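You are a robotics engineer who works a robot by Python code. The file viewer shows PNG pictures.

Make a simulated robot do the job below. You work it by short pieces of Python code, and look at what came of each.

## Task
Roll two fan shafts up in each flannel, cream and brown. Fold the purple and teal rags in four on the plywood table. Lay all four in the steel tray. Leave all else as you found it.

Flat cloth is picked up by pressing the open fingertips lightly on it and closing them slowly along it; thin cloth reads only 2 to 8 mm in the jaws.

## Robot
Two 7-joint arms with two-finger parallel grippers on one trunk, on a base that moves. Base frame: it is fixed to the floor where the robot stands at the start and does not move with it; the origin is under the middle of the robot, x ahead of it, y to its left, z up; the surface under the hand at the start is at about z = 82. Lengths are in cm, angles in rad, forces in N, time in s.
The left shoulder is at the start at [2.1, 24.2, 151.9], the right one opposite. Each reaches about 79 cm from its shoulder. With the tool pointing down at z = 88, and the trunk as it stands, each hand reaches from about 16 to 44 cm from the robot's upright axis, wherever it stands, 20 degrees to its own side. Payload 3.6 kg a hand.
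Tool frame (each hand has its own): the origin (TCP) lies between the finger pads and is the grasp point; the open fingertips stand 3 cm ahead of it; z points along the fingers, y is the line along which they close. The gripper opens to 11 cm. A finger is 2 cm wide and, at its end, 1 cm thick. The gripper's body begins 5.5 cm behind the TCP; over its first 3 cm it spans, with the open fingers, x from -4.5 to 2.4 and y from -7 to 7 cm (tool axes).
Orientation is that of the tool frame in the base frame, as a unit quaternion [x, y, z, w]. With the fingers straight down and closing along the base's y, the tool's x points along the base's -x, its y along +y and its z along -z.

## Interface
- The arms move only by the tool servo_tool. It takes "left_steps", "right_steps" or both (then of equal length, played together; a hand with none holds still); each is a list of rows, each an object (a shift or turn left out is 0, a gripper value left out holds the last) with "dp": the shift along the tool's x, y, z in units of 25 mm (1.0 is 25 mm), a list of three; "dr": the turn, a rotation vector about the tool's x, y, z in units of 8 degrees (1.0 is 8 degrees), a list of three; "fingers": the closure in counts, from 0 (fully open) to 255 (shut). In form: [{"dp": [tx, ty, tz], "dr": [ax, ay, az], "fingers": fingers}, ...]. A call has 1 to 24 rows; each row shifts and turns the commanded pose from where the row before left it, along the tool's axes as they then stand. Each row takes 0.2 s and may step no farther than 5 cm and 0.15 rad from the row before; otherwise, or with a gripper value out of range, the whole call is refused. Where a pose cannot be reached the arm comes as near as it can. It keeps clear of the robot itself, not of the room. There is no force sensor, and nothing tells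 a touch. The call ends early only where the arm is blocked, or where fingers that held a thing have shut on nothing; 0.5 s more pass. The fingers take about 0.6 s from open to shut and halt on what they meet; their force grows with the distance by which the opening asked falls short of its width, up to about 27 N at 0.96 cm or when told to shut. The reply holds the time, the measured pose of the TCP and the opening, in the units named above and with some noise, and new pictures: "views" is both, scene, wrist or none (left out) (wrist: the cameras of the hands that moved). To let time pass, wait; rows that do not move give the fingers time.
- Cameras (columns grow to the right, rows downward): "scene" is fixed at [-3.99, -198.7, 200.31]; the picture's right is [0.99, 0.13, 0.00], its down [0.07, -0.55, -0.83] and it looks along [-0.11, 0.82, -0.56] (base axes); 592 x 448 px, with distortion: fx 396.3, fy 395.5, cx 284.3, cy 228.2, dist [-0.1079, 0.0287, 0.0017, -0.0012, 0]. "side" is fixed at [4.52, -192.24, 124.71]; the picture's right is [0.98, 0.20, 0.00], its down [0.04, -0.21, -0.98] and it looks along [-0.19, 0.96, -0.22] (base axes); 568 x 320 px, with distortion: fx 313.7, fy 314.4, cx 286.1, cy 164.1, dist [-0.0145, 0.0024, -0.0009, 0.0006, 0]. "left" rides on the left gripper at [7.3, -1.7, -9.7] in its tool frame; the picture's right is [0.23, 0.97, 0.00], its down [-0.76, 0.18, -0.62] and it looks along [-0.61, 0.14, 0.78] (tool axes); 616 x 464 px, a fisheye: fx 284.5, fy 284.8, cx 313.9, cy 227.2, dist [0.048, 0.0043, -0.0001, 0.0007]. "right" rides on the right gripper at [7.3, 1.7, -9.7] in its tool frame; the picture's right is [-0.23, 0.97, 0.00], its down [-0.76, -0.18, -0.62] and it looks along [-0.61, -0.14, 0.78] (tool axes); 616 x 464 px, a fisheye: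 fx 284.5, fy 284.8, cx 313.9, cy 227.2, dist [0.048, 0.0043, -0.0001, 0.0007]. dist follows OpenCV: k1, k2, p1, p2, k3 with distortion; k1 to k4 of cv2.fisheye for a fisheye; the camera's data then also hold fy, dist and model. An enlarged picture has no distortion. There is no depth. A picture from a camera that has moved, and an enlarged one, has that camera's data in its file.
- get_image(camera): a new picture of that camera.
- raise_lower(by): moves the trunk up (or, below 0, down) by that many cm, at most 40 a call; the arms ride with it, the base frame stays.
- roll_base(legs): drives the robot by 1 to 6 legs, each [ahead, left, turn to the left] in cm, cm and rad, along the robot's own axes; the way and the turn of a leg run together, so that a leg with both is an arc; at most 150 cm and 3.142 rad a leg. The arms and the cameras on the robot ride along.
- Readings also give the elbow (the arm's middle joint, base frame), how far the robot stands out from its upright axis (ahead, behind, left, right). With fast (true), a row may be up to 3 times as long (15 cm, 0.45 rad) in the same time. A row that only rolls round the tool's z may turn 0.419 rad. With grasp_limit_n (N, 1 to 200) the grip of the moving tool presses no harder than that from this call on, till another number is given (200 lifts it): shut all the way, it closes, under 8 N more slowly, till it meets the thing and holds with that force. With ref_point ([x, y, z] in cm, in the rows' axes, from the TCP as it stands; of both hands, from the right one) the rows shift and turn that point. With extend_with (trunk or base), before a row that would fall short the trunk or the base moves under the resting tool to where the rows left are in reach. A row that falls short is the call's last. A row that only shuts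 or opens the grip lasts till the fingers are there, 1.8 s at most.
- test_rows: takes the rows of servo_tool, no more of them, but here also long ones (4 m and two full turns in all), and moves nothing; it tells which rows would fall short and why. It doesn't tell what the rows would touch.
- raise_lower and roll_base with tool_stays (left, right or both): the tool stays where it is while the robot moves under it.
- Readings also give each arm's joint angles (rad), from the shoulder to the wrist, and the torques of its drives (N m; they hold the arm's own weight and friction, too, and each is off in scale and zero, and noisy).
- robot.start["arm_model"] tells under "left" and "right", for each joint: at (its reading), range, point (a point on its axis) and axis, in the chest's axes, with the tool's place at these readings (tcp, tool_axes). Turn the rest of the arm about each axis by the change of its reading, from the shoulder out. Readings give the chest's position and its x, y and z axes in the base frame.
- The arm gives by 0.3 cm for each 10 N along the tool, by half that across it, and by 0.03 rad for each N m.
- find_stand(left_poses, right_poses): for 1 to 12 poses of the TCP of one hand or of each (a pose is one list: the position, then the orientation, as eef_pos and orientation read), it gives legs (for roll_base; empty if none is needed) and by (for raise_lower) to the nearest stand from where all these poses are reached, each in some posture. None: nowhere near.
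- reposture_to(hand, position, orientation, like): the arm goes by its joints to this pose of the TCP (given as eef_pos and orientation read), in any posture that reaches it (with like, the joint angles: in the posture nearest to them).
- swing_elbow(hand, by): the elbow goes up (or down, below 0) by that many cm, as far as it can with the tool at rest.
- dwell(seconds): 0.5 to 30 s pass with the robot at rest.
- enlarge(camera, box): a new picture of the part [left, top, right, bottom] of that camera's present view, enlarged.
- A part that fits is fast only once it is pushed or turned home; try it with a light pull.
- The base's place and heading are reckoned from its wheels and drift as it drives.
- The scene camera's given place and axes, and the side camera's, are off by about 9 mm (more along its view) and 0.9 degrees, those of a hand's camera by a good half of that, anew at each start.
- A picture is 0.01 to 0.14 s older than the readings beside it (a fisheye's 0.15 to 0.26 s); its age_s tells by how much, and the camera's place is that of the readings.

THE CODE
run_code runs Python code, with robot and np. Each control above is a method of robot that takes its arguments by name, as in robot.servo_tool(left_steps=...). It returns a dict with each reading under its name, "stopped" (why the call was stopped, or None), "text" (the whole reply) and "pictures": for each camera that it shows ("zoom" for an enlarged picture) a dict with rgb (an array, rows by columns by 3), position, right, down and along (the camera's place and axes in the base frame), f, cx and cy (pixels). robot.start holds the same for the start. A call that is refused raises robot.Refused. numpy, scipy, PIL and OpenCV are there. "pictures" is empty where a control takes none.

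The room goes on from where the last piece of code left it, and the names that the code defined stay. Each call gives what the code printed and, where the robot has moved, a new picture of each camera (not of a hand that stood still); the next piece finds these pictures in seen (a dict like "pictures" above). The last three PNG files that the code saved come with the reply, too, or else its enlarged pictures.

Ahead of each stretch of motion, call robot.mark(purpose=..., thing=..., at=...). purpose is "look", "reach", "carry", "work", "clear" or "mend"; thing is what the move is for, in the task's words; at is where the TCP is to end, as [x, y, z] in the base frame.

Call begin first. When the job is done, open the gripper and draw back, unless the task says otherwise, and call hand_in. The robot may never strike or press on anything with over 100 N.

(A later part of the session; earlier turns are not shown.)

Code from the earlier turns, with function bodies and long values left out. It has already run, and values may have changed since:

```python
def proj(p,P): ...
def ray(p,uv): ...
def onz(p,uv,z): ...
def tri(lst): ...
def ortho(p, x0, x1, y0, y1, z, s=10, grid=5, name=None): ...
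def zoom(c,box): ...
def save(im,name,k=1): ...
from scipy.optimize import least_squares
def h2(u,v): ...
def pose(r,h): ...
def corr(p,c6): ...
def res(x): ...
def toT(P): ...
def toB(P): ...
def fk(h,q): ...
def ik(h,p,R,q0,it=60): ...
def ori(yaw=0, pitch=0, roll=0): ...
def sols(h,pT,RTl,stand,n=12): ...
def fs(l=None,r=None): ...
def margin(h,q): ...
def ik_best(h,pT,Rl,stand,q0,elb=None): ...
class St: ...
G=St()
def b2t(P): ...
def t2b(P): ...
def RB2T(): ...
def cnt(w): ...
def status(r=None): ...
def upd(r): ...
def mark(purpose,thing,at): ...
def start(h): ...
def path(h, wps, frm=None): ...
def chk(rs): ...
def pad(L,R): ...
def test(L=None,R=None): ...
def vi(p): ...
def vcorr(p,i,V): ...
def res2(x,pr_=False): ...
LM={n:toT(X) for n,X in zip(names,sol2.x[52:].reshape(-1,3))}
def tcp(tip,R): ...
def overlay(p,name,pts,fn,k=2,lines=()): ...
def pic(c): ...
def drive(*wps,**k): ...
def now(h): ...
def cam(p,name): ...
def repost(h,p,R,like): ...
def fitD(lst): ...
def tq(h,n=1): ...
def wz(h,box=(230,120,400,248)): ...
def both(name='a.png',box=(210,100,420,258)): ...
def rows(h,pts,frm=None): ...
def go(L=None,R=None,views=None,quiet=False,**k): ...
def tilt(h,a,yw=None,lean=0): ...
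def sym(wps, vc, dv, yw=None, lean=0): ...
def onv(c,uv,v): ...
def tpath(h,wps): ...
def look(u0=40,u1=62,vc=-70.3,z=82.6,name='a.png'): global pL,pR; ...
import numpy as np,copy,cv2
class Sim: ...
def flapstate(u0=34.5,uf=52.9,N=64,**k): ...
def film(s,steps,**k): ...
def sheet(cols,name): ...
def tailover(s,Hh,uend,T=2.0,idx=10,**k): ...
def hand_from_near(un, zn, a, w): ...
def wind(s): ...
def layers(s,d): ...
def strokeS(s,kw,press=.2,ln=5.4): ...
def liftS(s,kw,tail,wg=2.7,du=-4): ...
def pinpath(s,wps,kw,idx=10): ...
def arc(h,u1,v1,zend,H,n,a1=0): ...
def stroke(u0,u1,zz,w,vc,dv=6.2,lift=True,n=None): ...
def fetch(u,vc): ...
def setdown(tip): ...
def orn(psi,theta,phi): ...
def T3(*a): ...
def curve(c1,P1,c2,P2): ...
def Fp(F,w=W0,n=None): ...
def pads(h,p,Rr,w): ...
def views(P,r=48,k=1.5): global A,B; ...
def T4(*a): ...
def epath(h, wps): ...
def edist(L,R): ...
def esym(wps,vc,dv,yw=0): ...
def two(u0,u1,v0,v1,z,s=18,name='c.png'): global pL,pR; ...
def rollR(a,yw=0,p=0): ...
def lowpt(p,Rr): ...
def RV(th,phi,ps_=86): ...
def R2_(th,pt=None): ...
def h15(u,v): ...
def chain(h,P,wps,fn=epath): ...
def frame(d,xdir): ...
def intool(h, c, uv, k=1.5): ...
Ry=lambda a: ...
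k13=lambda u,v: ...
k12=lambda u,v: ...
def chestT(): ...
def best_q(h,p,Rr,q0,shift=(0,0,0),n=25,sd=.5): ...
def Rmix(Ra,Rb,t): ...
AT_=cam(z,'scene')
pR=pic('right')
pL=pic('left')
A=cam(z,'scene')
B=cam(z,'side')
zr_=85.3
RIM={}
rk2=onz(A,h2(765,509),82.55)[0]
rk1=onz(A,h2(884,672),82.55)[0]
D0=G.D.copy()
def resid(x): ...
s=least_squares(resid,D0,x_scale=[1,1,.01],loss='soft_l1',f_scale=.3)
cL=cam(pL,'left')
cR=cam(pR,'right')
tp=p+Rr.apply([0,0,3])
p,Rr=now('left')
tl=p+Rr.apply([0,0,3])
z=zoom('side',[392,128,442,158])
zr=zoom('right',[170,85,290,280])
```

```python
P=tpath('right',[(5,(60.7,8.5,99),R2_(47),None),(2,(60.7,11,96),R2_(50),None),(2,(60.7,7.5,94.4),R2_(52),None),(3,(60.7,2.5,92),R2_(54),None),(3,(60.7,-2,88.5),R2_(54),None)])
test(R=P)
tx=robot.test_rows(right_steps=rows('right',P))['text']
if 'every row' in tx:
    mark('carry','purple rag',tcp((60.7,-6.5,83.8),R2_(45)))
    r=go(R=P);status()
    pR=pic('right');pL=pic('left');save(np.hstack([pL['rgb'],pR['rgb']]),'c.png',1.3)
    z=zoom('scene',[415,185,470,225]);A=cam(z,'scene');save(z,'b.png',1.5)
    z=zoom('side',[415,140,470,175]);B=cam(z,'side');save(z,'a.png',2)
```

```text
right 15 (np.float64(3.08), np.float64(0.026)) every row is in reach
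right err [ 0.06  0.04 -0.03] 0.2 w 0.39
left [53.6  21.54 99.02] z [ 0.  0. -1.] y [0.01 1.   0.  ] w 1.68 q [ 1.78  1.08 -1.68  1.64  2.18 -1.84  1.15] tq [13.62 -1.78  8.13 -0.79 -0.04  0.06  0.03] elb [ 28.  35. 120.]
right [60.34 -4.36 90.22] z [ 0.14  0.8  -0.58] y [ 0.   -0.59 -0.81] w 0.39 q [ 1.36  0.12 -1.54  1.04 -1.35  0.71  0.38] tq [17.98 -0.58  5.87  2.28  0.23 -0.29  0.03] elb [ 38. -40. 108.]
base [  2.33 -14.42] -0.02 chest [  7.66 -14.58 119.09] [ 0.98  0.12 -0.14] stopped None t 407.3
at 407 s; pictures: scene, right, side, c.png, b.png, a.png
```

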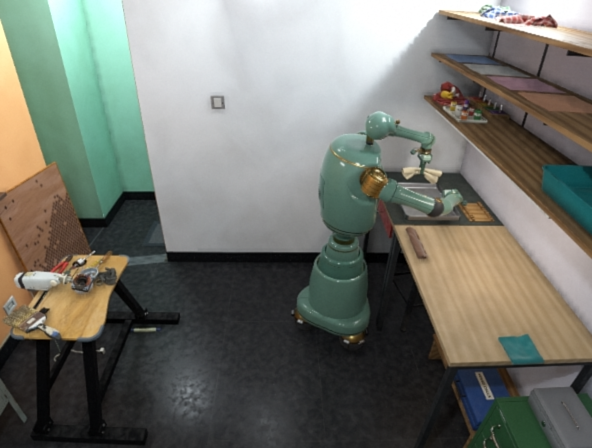

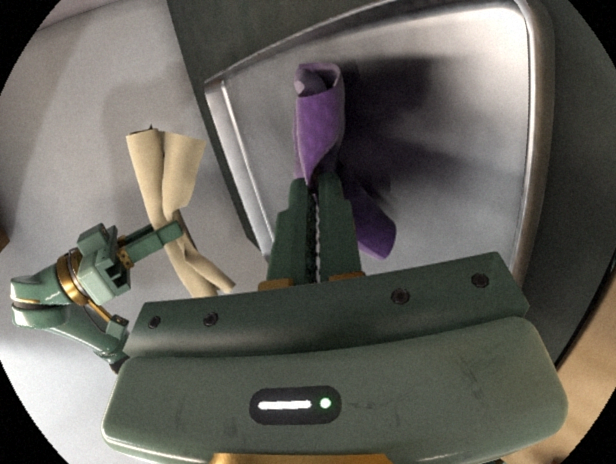

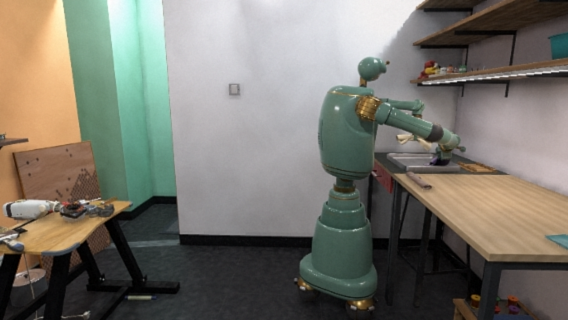

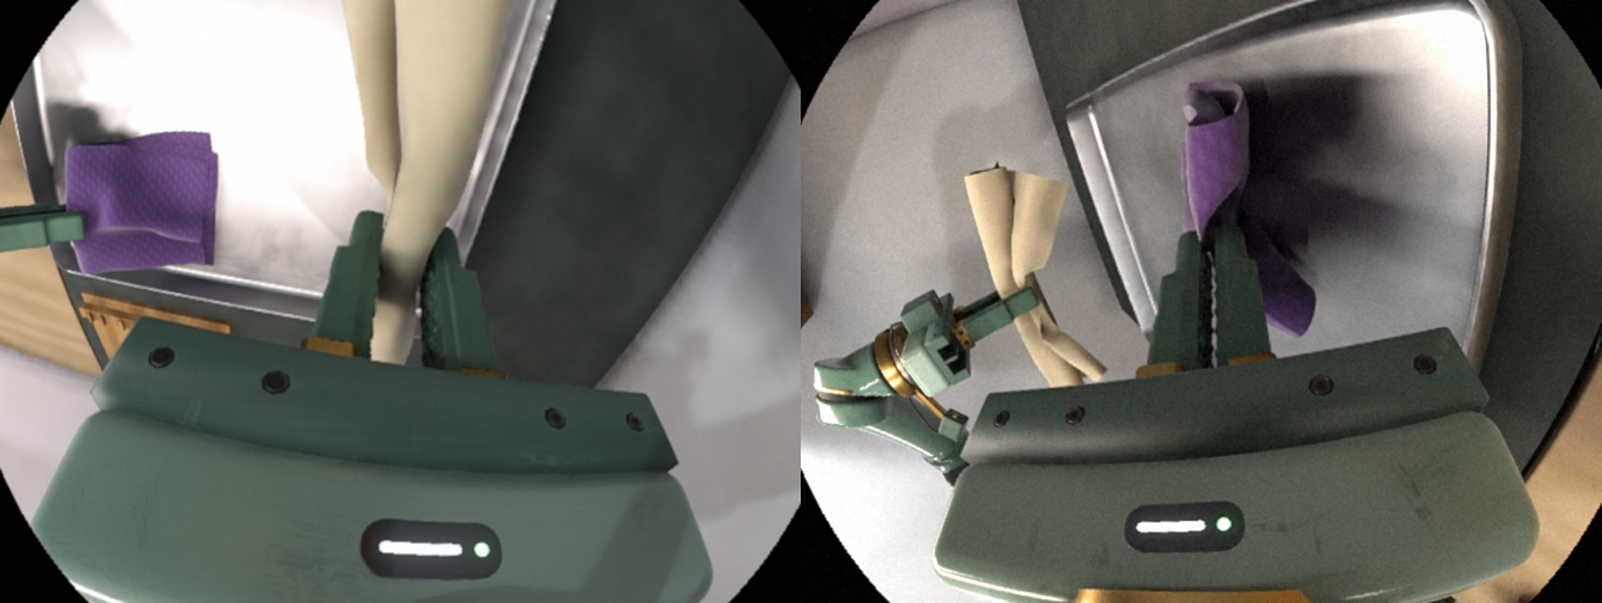

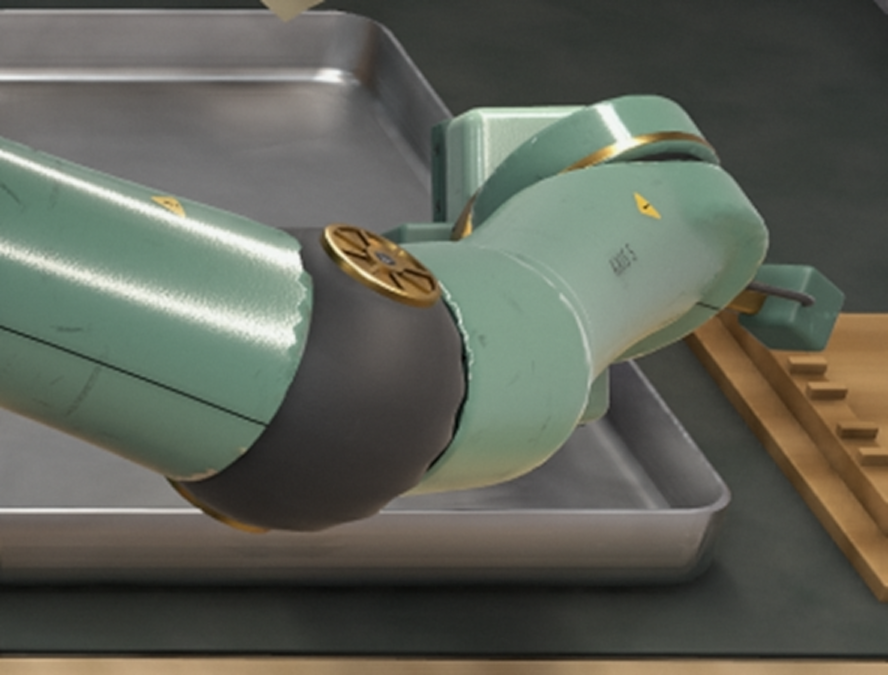

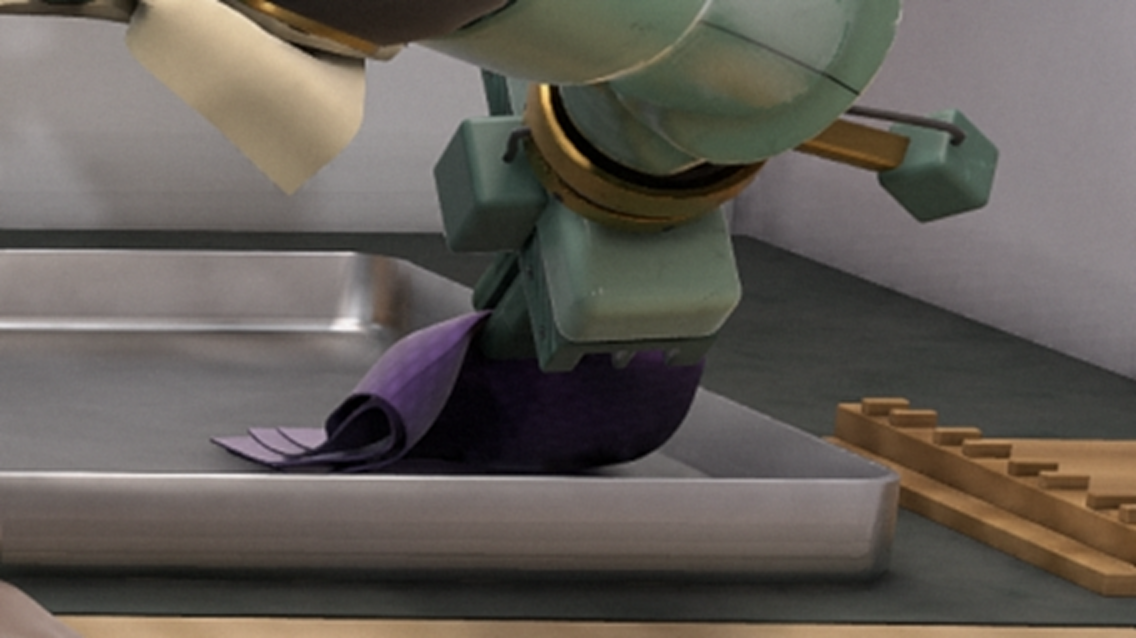

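```python
PR=tpath('right',[(3,(60.7,-5.3,85.4),R2_(49),None),(2,(60.7,-6.8,83.8),R2_(45),None)])
RLs=ori(0,0,12)
PL=tpath('left',[(4,(53.3,16.8,91),ori(0,0,3),None),(4,(53.3,20.5,86.5),ori(0,0,8),None),(4,(53.3,23,82.75),RLs,None)])
test(L=PL,R=PR)
mark('carry','cream flannel roll',PL[-1][0])
r=go(L=PL,R=PR);status()
pR=pic('right');pL=pic('left');save(np.hstack([pL['rgb'],pR['rgb']]),'c.png',1.3)
z=zoom('scene',[390,170,470,225]);A=cam(z,'scene');save(z,'b.png',1.8)
z=zoom('side',[390,135,470,178]);B=cam(z,'side');save(z,'a.png',2)
```

```text
left 12 (np.float64(2.42), np.float64(0.022)) right 12 (np.float64(1.59), np.float64(0.035)) every row is in reach
left err [-0.01 -0.1   0.29] 0.6 w 1.69
right err [ 0.01 -0.06  0.04] 0.3 w 0.39
left [53.29 22.28 85.97] z [ 0.01  0.2  -0.98] y [0.   0.98 0.2 ] w 1.69 q [ 1.53  0.97 -1.76  1.59  1.77 -1.62  1.19] tq [11.13  1.71  5.79 -0.33 -0.13 -0.07  0.  ] elb [ 30.  33. 115.]
right [60.29 -8.96 85.94] z [ 0.14  0.7  -0.7 ] y [ 0.   -0.7  -0.71] w 0.39 q [ 1.37  0.18 -1.64  1.06 -1.42  0.74  0.41] tq [16.26  0.33  5.35  1.74  0.08 -0.08  0.01] elb [ 38. -42. 108.]
base [  2.33 -14.42] -0.02 chest [  7.6  -14.64 119.11] [ 0.98  0.12 -0.14] stopped None t 410.3
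at 410 s; pictures: scene, right, left, side, c.png, b.png, a.png
```

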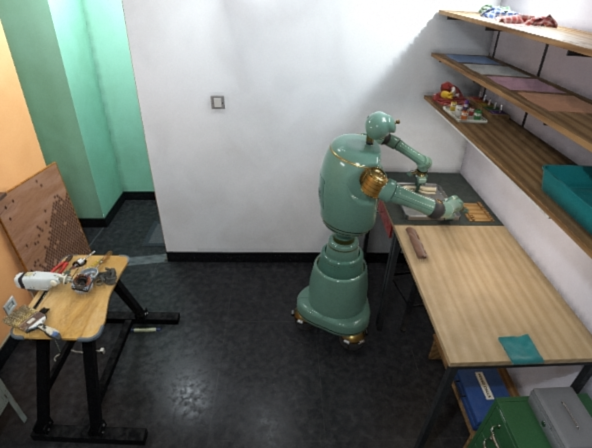

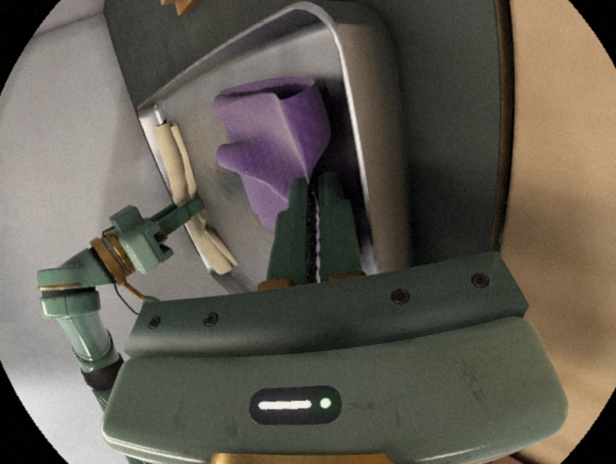

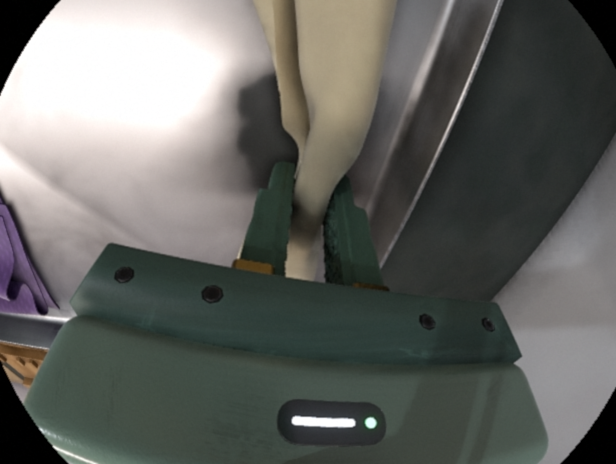

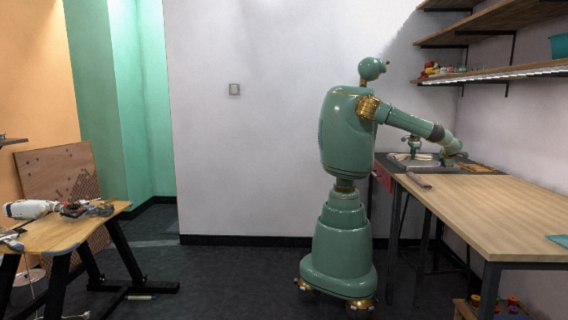

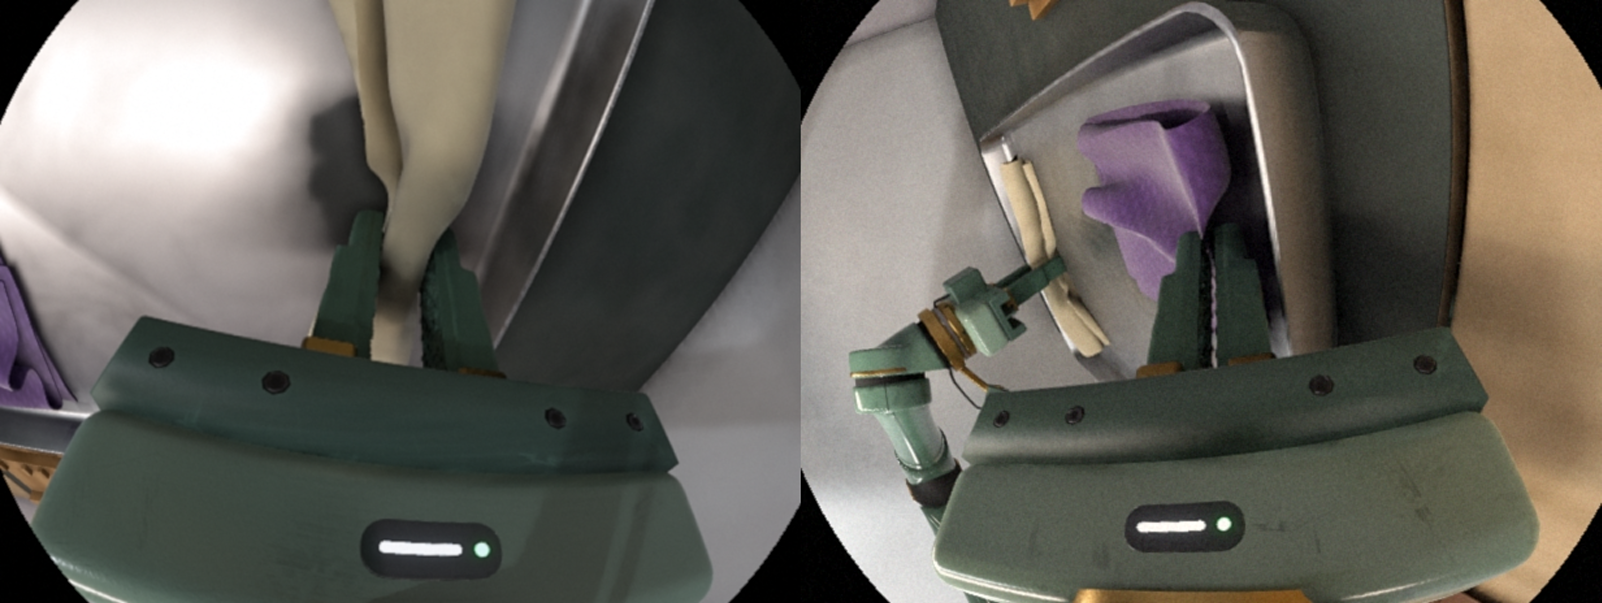

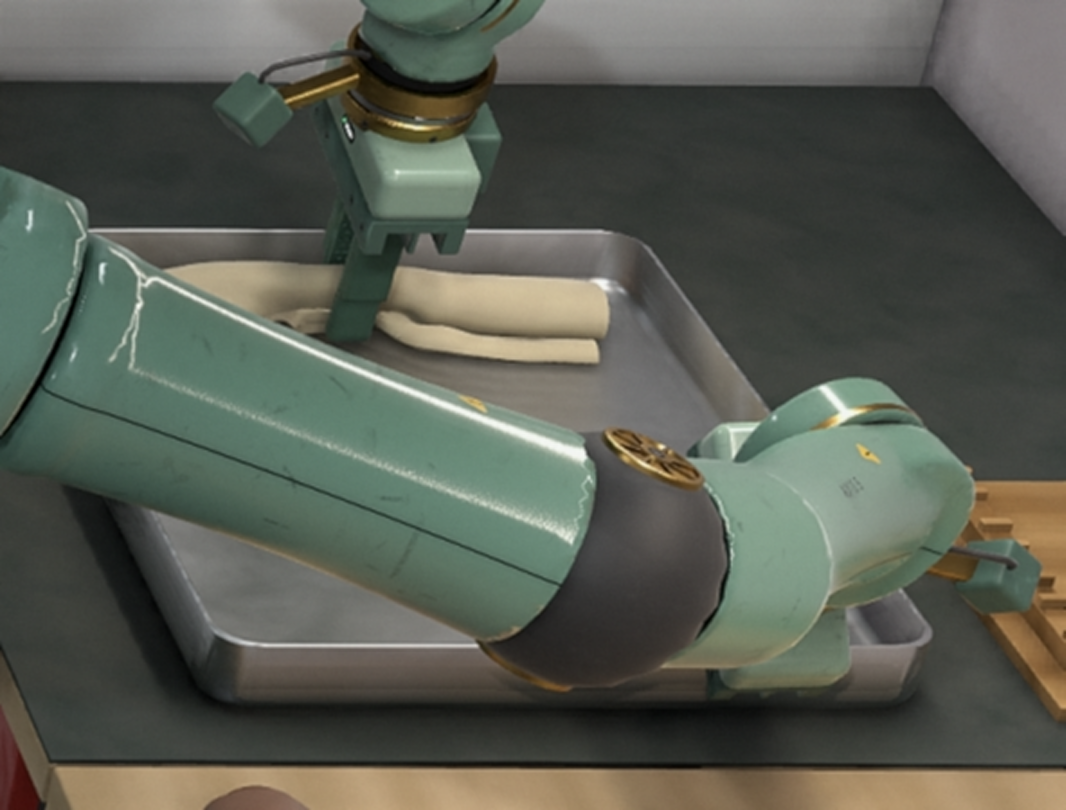

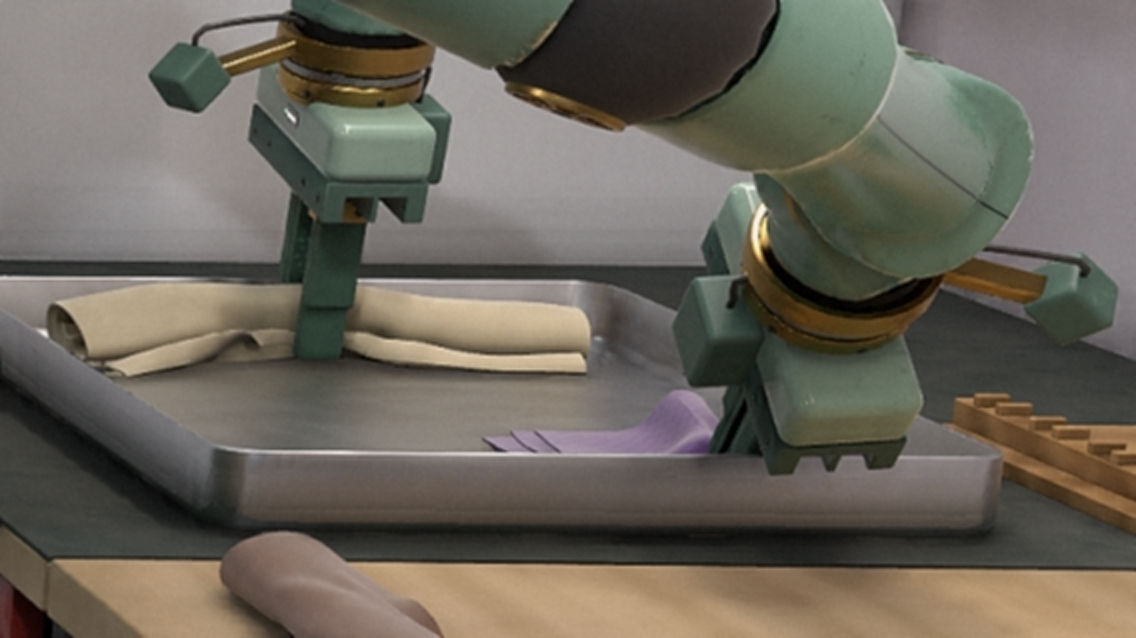

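```python
R45=R2_(45);zz=R45.apply([0,0,1]);yy=R45.apply([0,1,0]);t0=np.array([60.7,-6.8,83.8])
PR=tpath('right',[(1,t0-.4*yy,R45,1.3),(1,t0-.5*yy-.3*zz,R45,1.4),(2,t0-.8*yy-2.8*zz,R45,None),(5,(58,-8,96),R2_(25),3)])
PL=tpath('left',[(1,(53.3,23,83.1),RLs,3),(2,(53.3,22.9,83.2),RLs,4.6),(2,(53.3,22.2,87.5),ori(0,0,8),None),(4,(52,20,96),ori(0,0,0),None)])
test(L=PL,R=PR)
mark('clear','purple rag and cream flannel roll',PR[-1][0])
r=go(L=PL,R=PR);status()
two(36,72,-14,30,82.6,s=15)
z=zoom('scene',[390,170,470,225]);A=cam(z,'scene');save(z,'b.png',1.8)
zr=zoom('right',[200,40,400,240]);ZR=cam(zr,'right');save(zr,'a.png',1.8)
```

```text
left 9 (np.float64(2.7), np.float64(0.035)) right 9 (np.float64(2.67), np.float64(0.07)) every row is in reach
left err [-0.07 -0.06  0.04] 0.4 w 4.62
right err [-0.05  0.01 -0.05] 0.3 w 3.02
left [51.93 19.94 99.04] z [ 0.01  0.   -1.  ] y [0. 1. 0.] w 4.62 q [ 1.76  1.1  -1.66  1.74  2.16 -1.85  1.24] tq [11.25 -1.87  7.14 -1.01  0.1  -0.09 -0.01] elb [ 27.  36. 119.]
right [57.53 -9.24 98.64] z [ 0.14  0.41 -0.9 ] y [-0.   -0.91 -0.42] w 3.02 q [ 1.84  0.15 -1.84  1.34 -1.61  1.05  0.85] tq [17.45  1.85  6.72 -1.   -0.01 -0.15  0.03] elb [ 40. -41. 122.]
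base [  2.33 -14.42] -0.02 chest [  7.62 -14.62 119.1 ] [ 0.98  0.12 -0.14] stopped None t 412.7
at 415 s; pictures: scene, right, left, side, c.png, b.png, a.png
```

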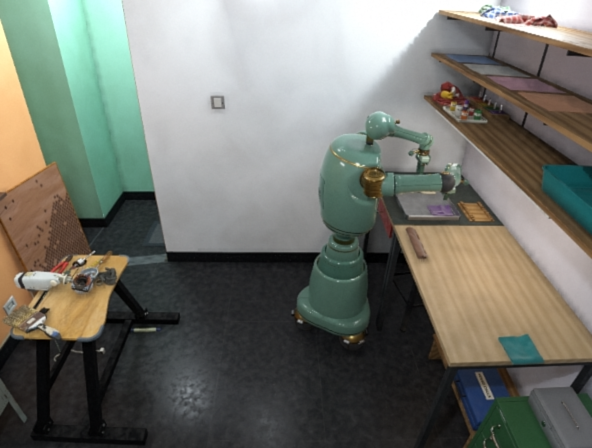

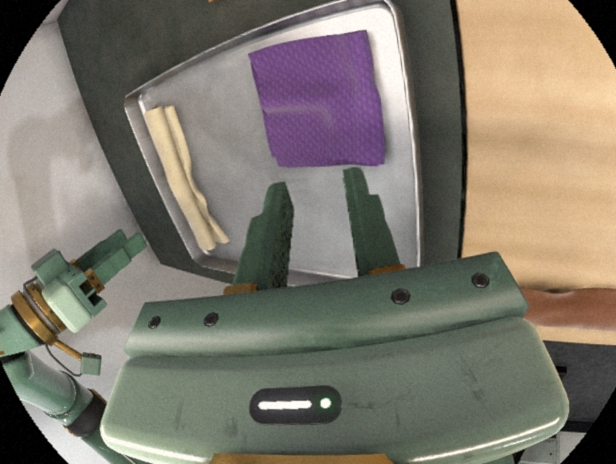

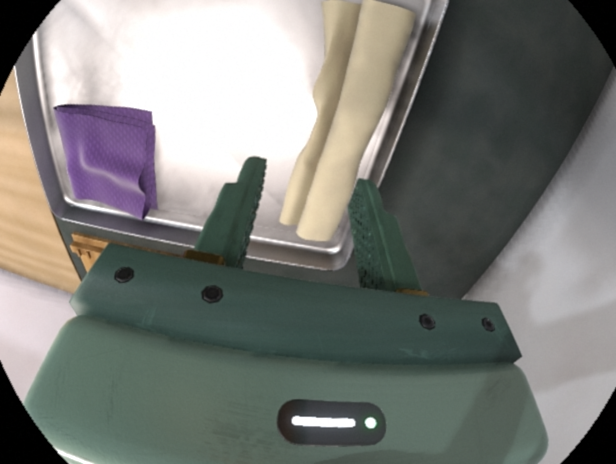

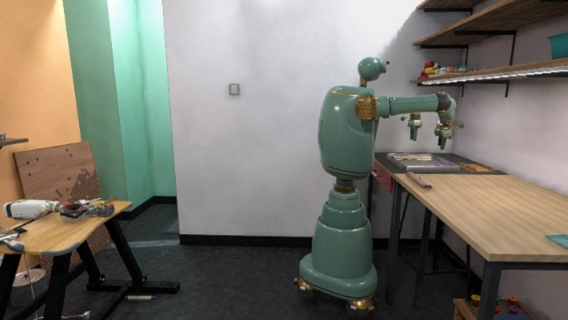

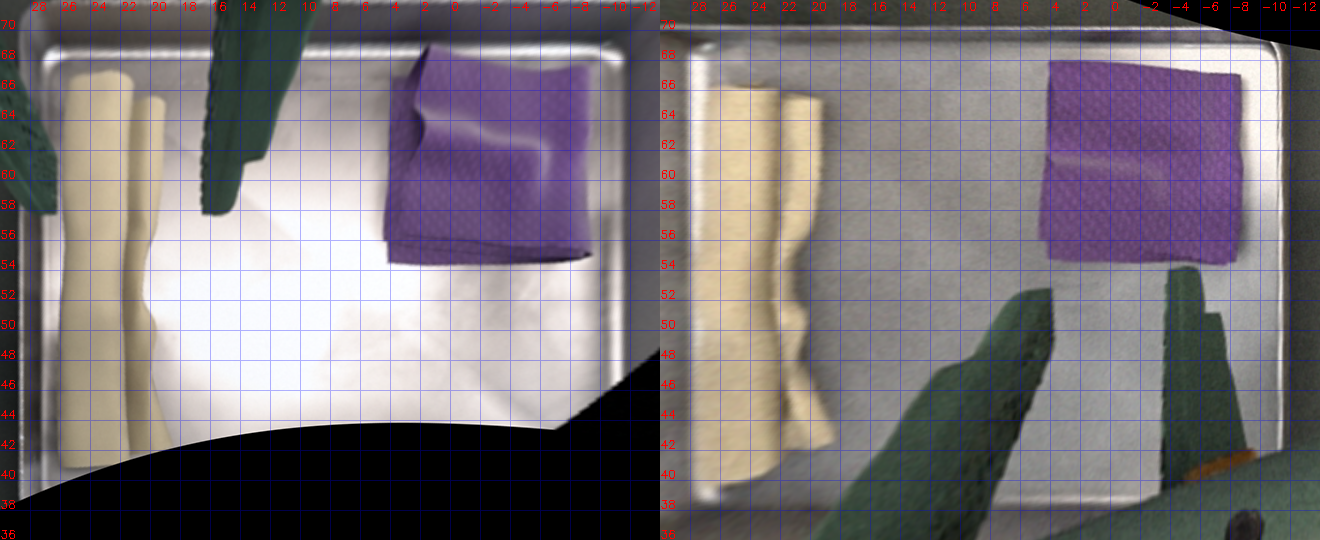

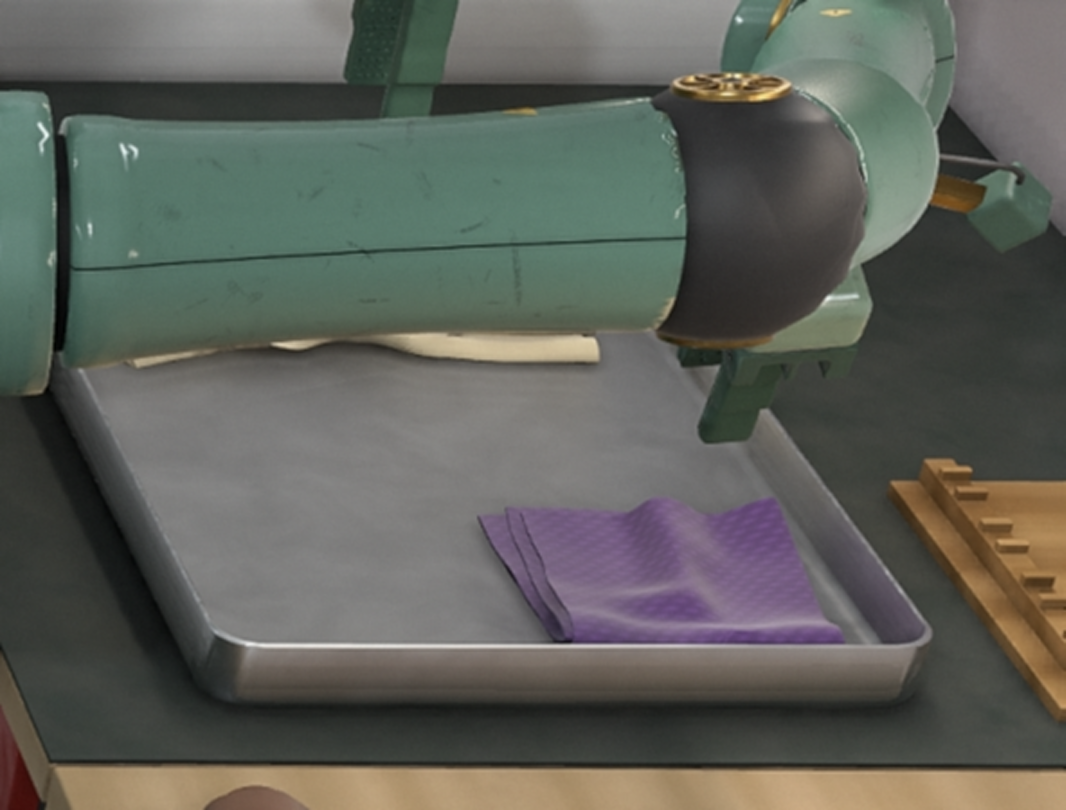

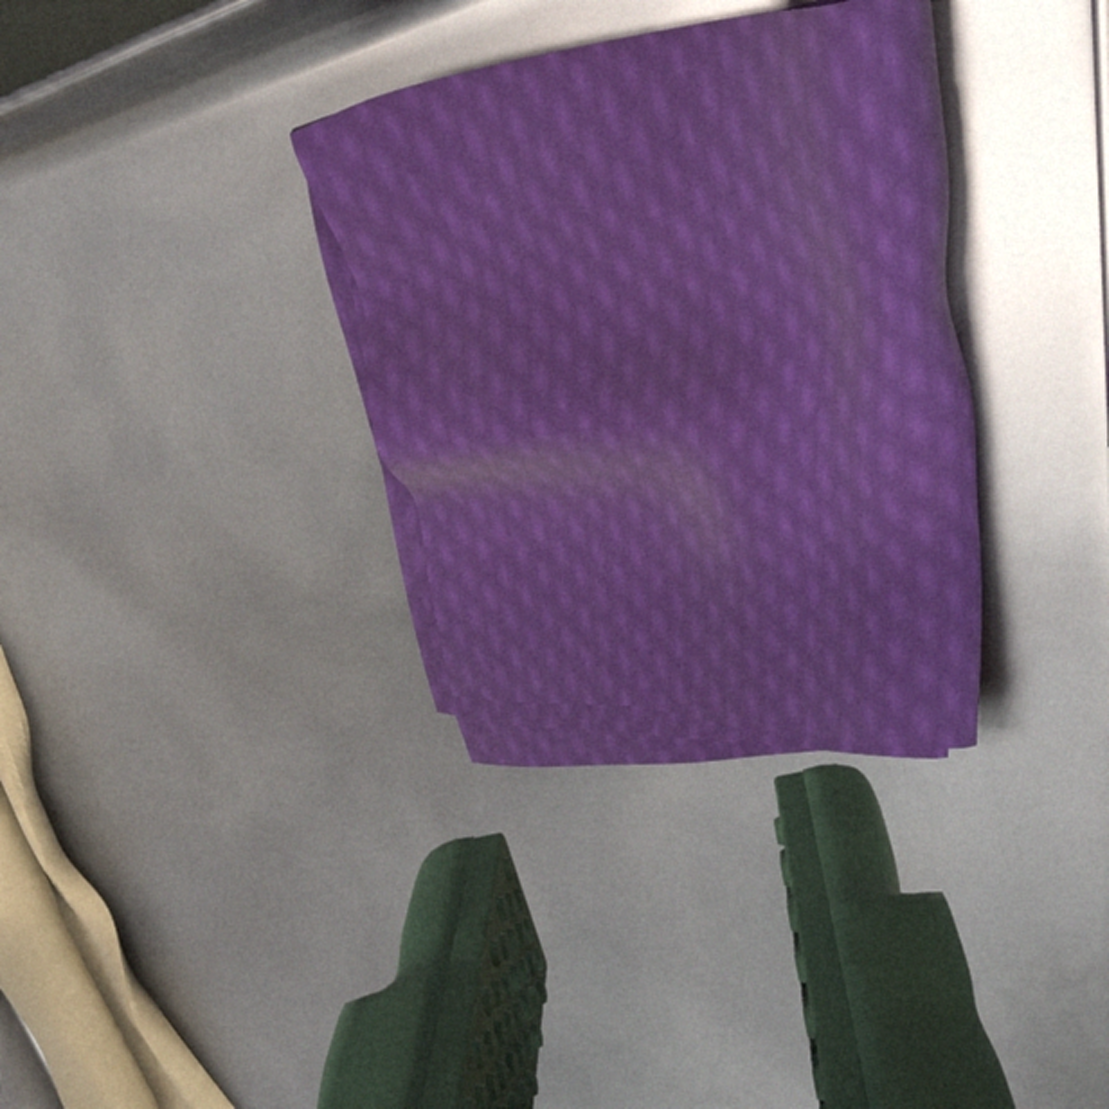

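```python
zl=zoom('left',[45,90,175,230]);ZL=cam(zl,'left');save(zl,'a.png',2)
z=zoom('scene',[420,198,460,222]);A=cam(z,'scene');save(z,'b.png',2)
z=zoom('side',[388,145,448,172]);B=cam(z,'side');save(z,'c.png',2)
```

```text
at 415 s; pictures: a.png, b.png, c.png
```

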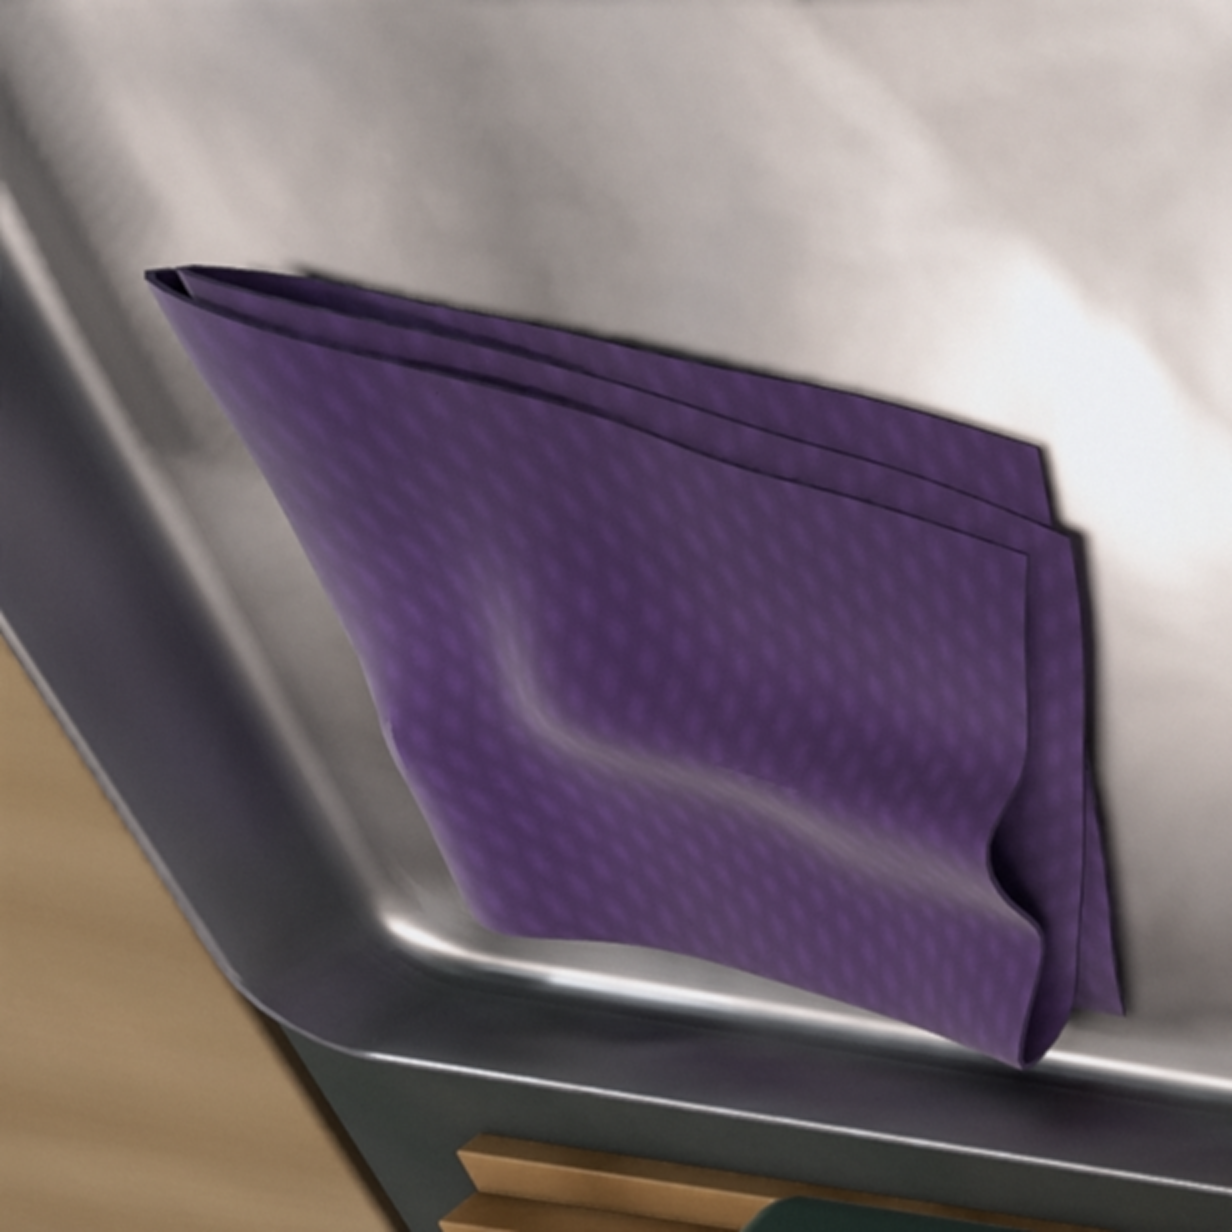

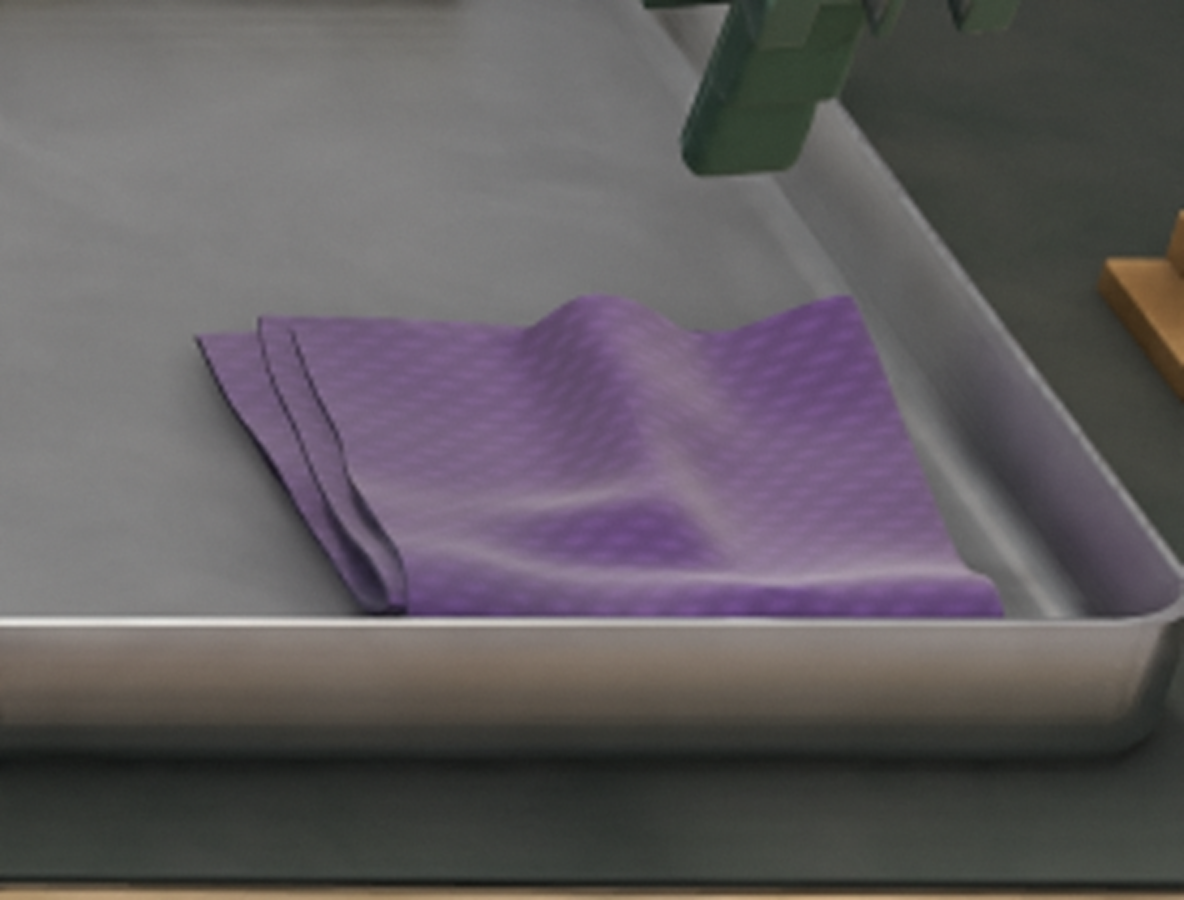

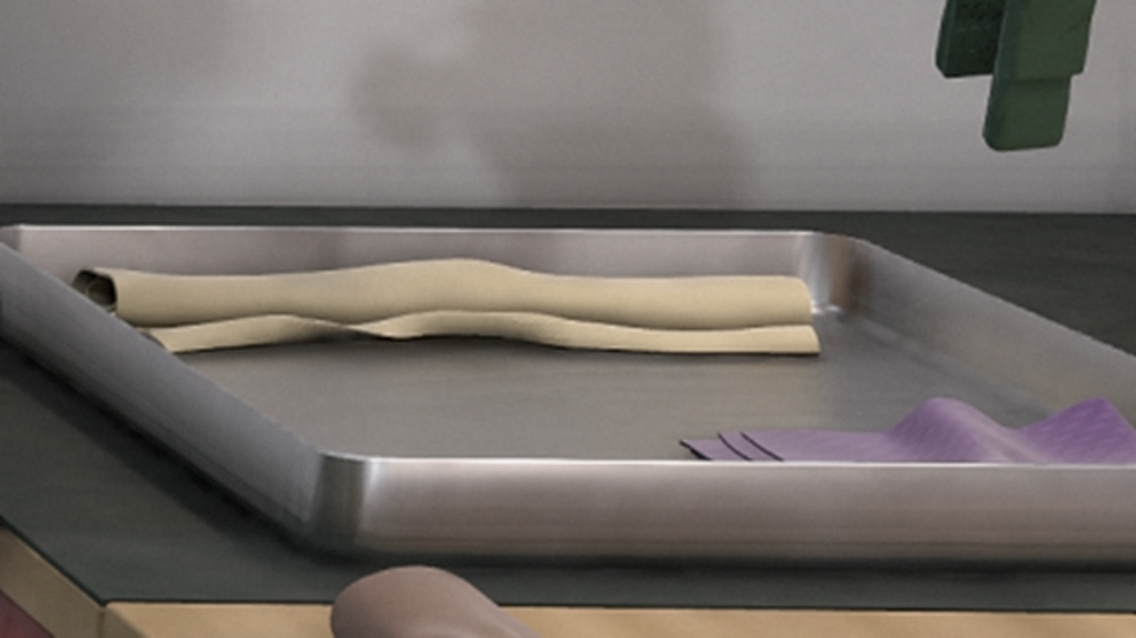

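```python
mark('reach','teal rag and brown flannel roll',(58,-111,82.4))
r=drive((4.3,-93,-0.012));status()
pR=pic('right');pL=pic('left');save(pR,'a.png',2);save(pL,'c.png',2)
z=zoom('scene',[480,320,560,375]);A=cam(z,'scene');save(z,'b.png',1.5)
```

```text
left [ 52.82 -56.14  99.03] z [ 0.    0.01 -1.  ] y [-0.    1.    0.01] w 4.62 q [ 1.76  1.1  -1.66  1.74  2.16 -1.85  1.24] tq [11.31 -0.89  6.99 -0.72 -0.12  0.08  0.  ] elb [ 28. -40. 119.]
right [ 58.58 -85.27  98.67] z [ 0.14  0.42 -0.9 ] y [ 0.01 -0.91 -0.42] w 3.02 q [ 1.84  0.15 -1.84  1.34 -1.61  1.06  0.84] tq [17.34  1.53  6.61 -0.8  -0.04 -0.24  0.06] elb [  41. -118.  122.]
base [  3.43 -91.2 ] -0.015 chest [  8.71 -90.91 119.1 ] [ 0.98  0.12 -0.14] stopped None t 419.1
at 419 s; pictures: scene, right, left, side, a.png, c.png, b.png
```

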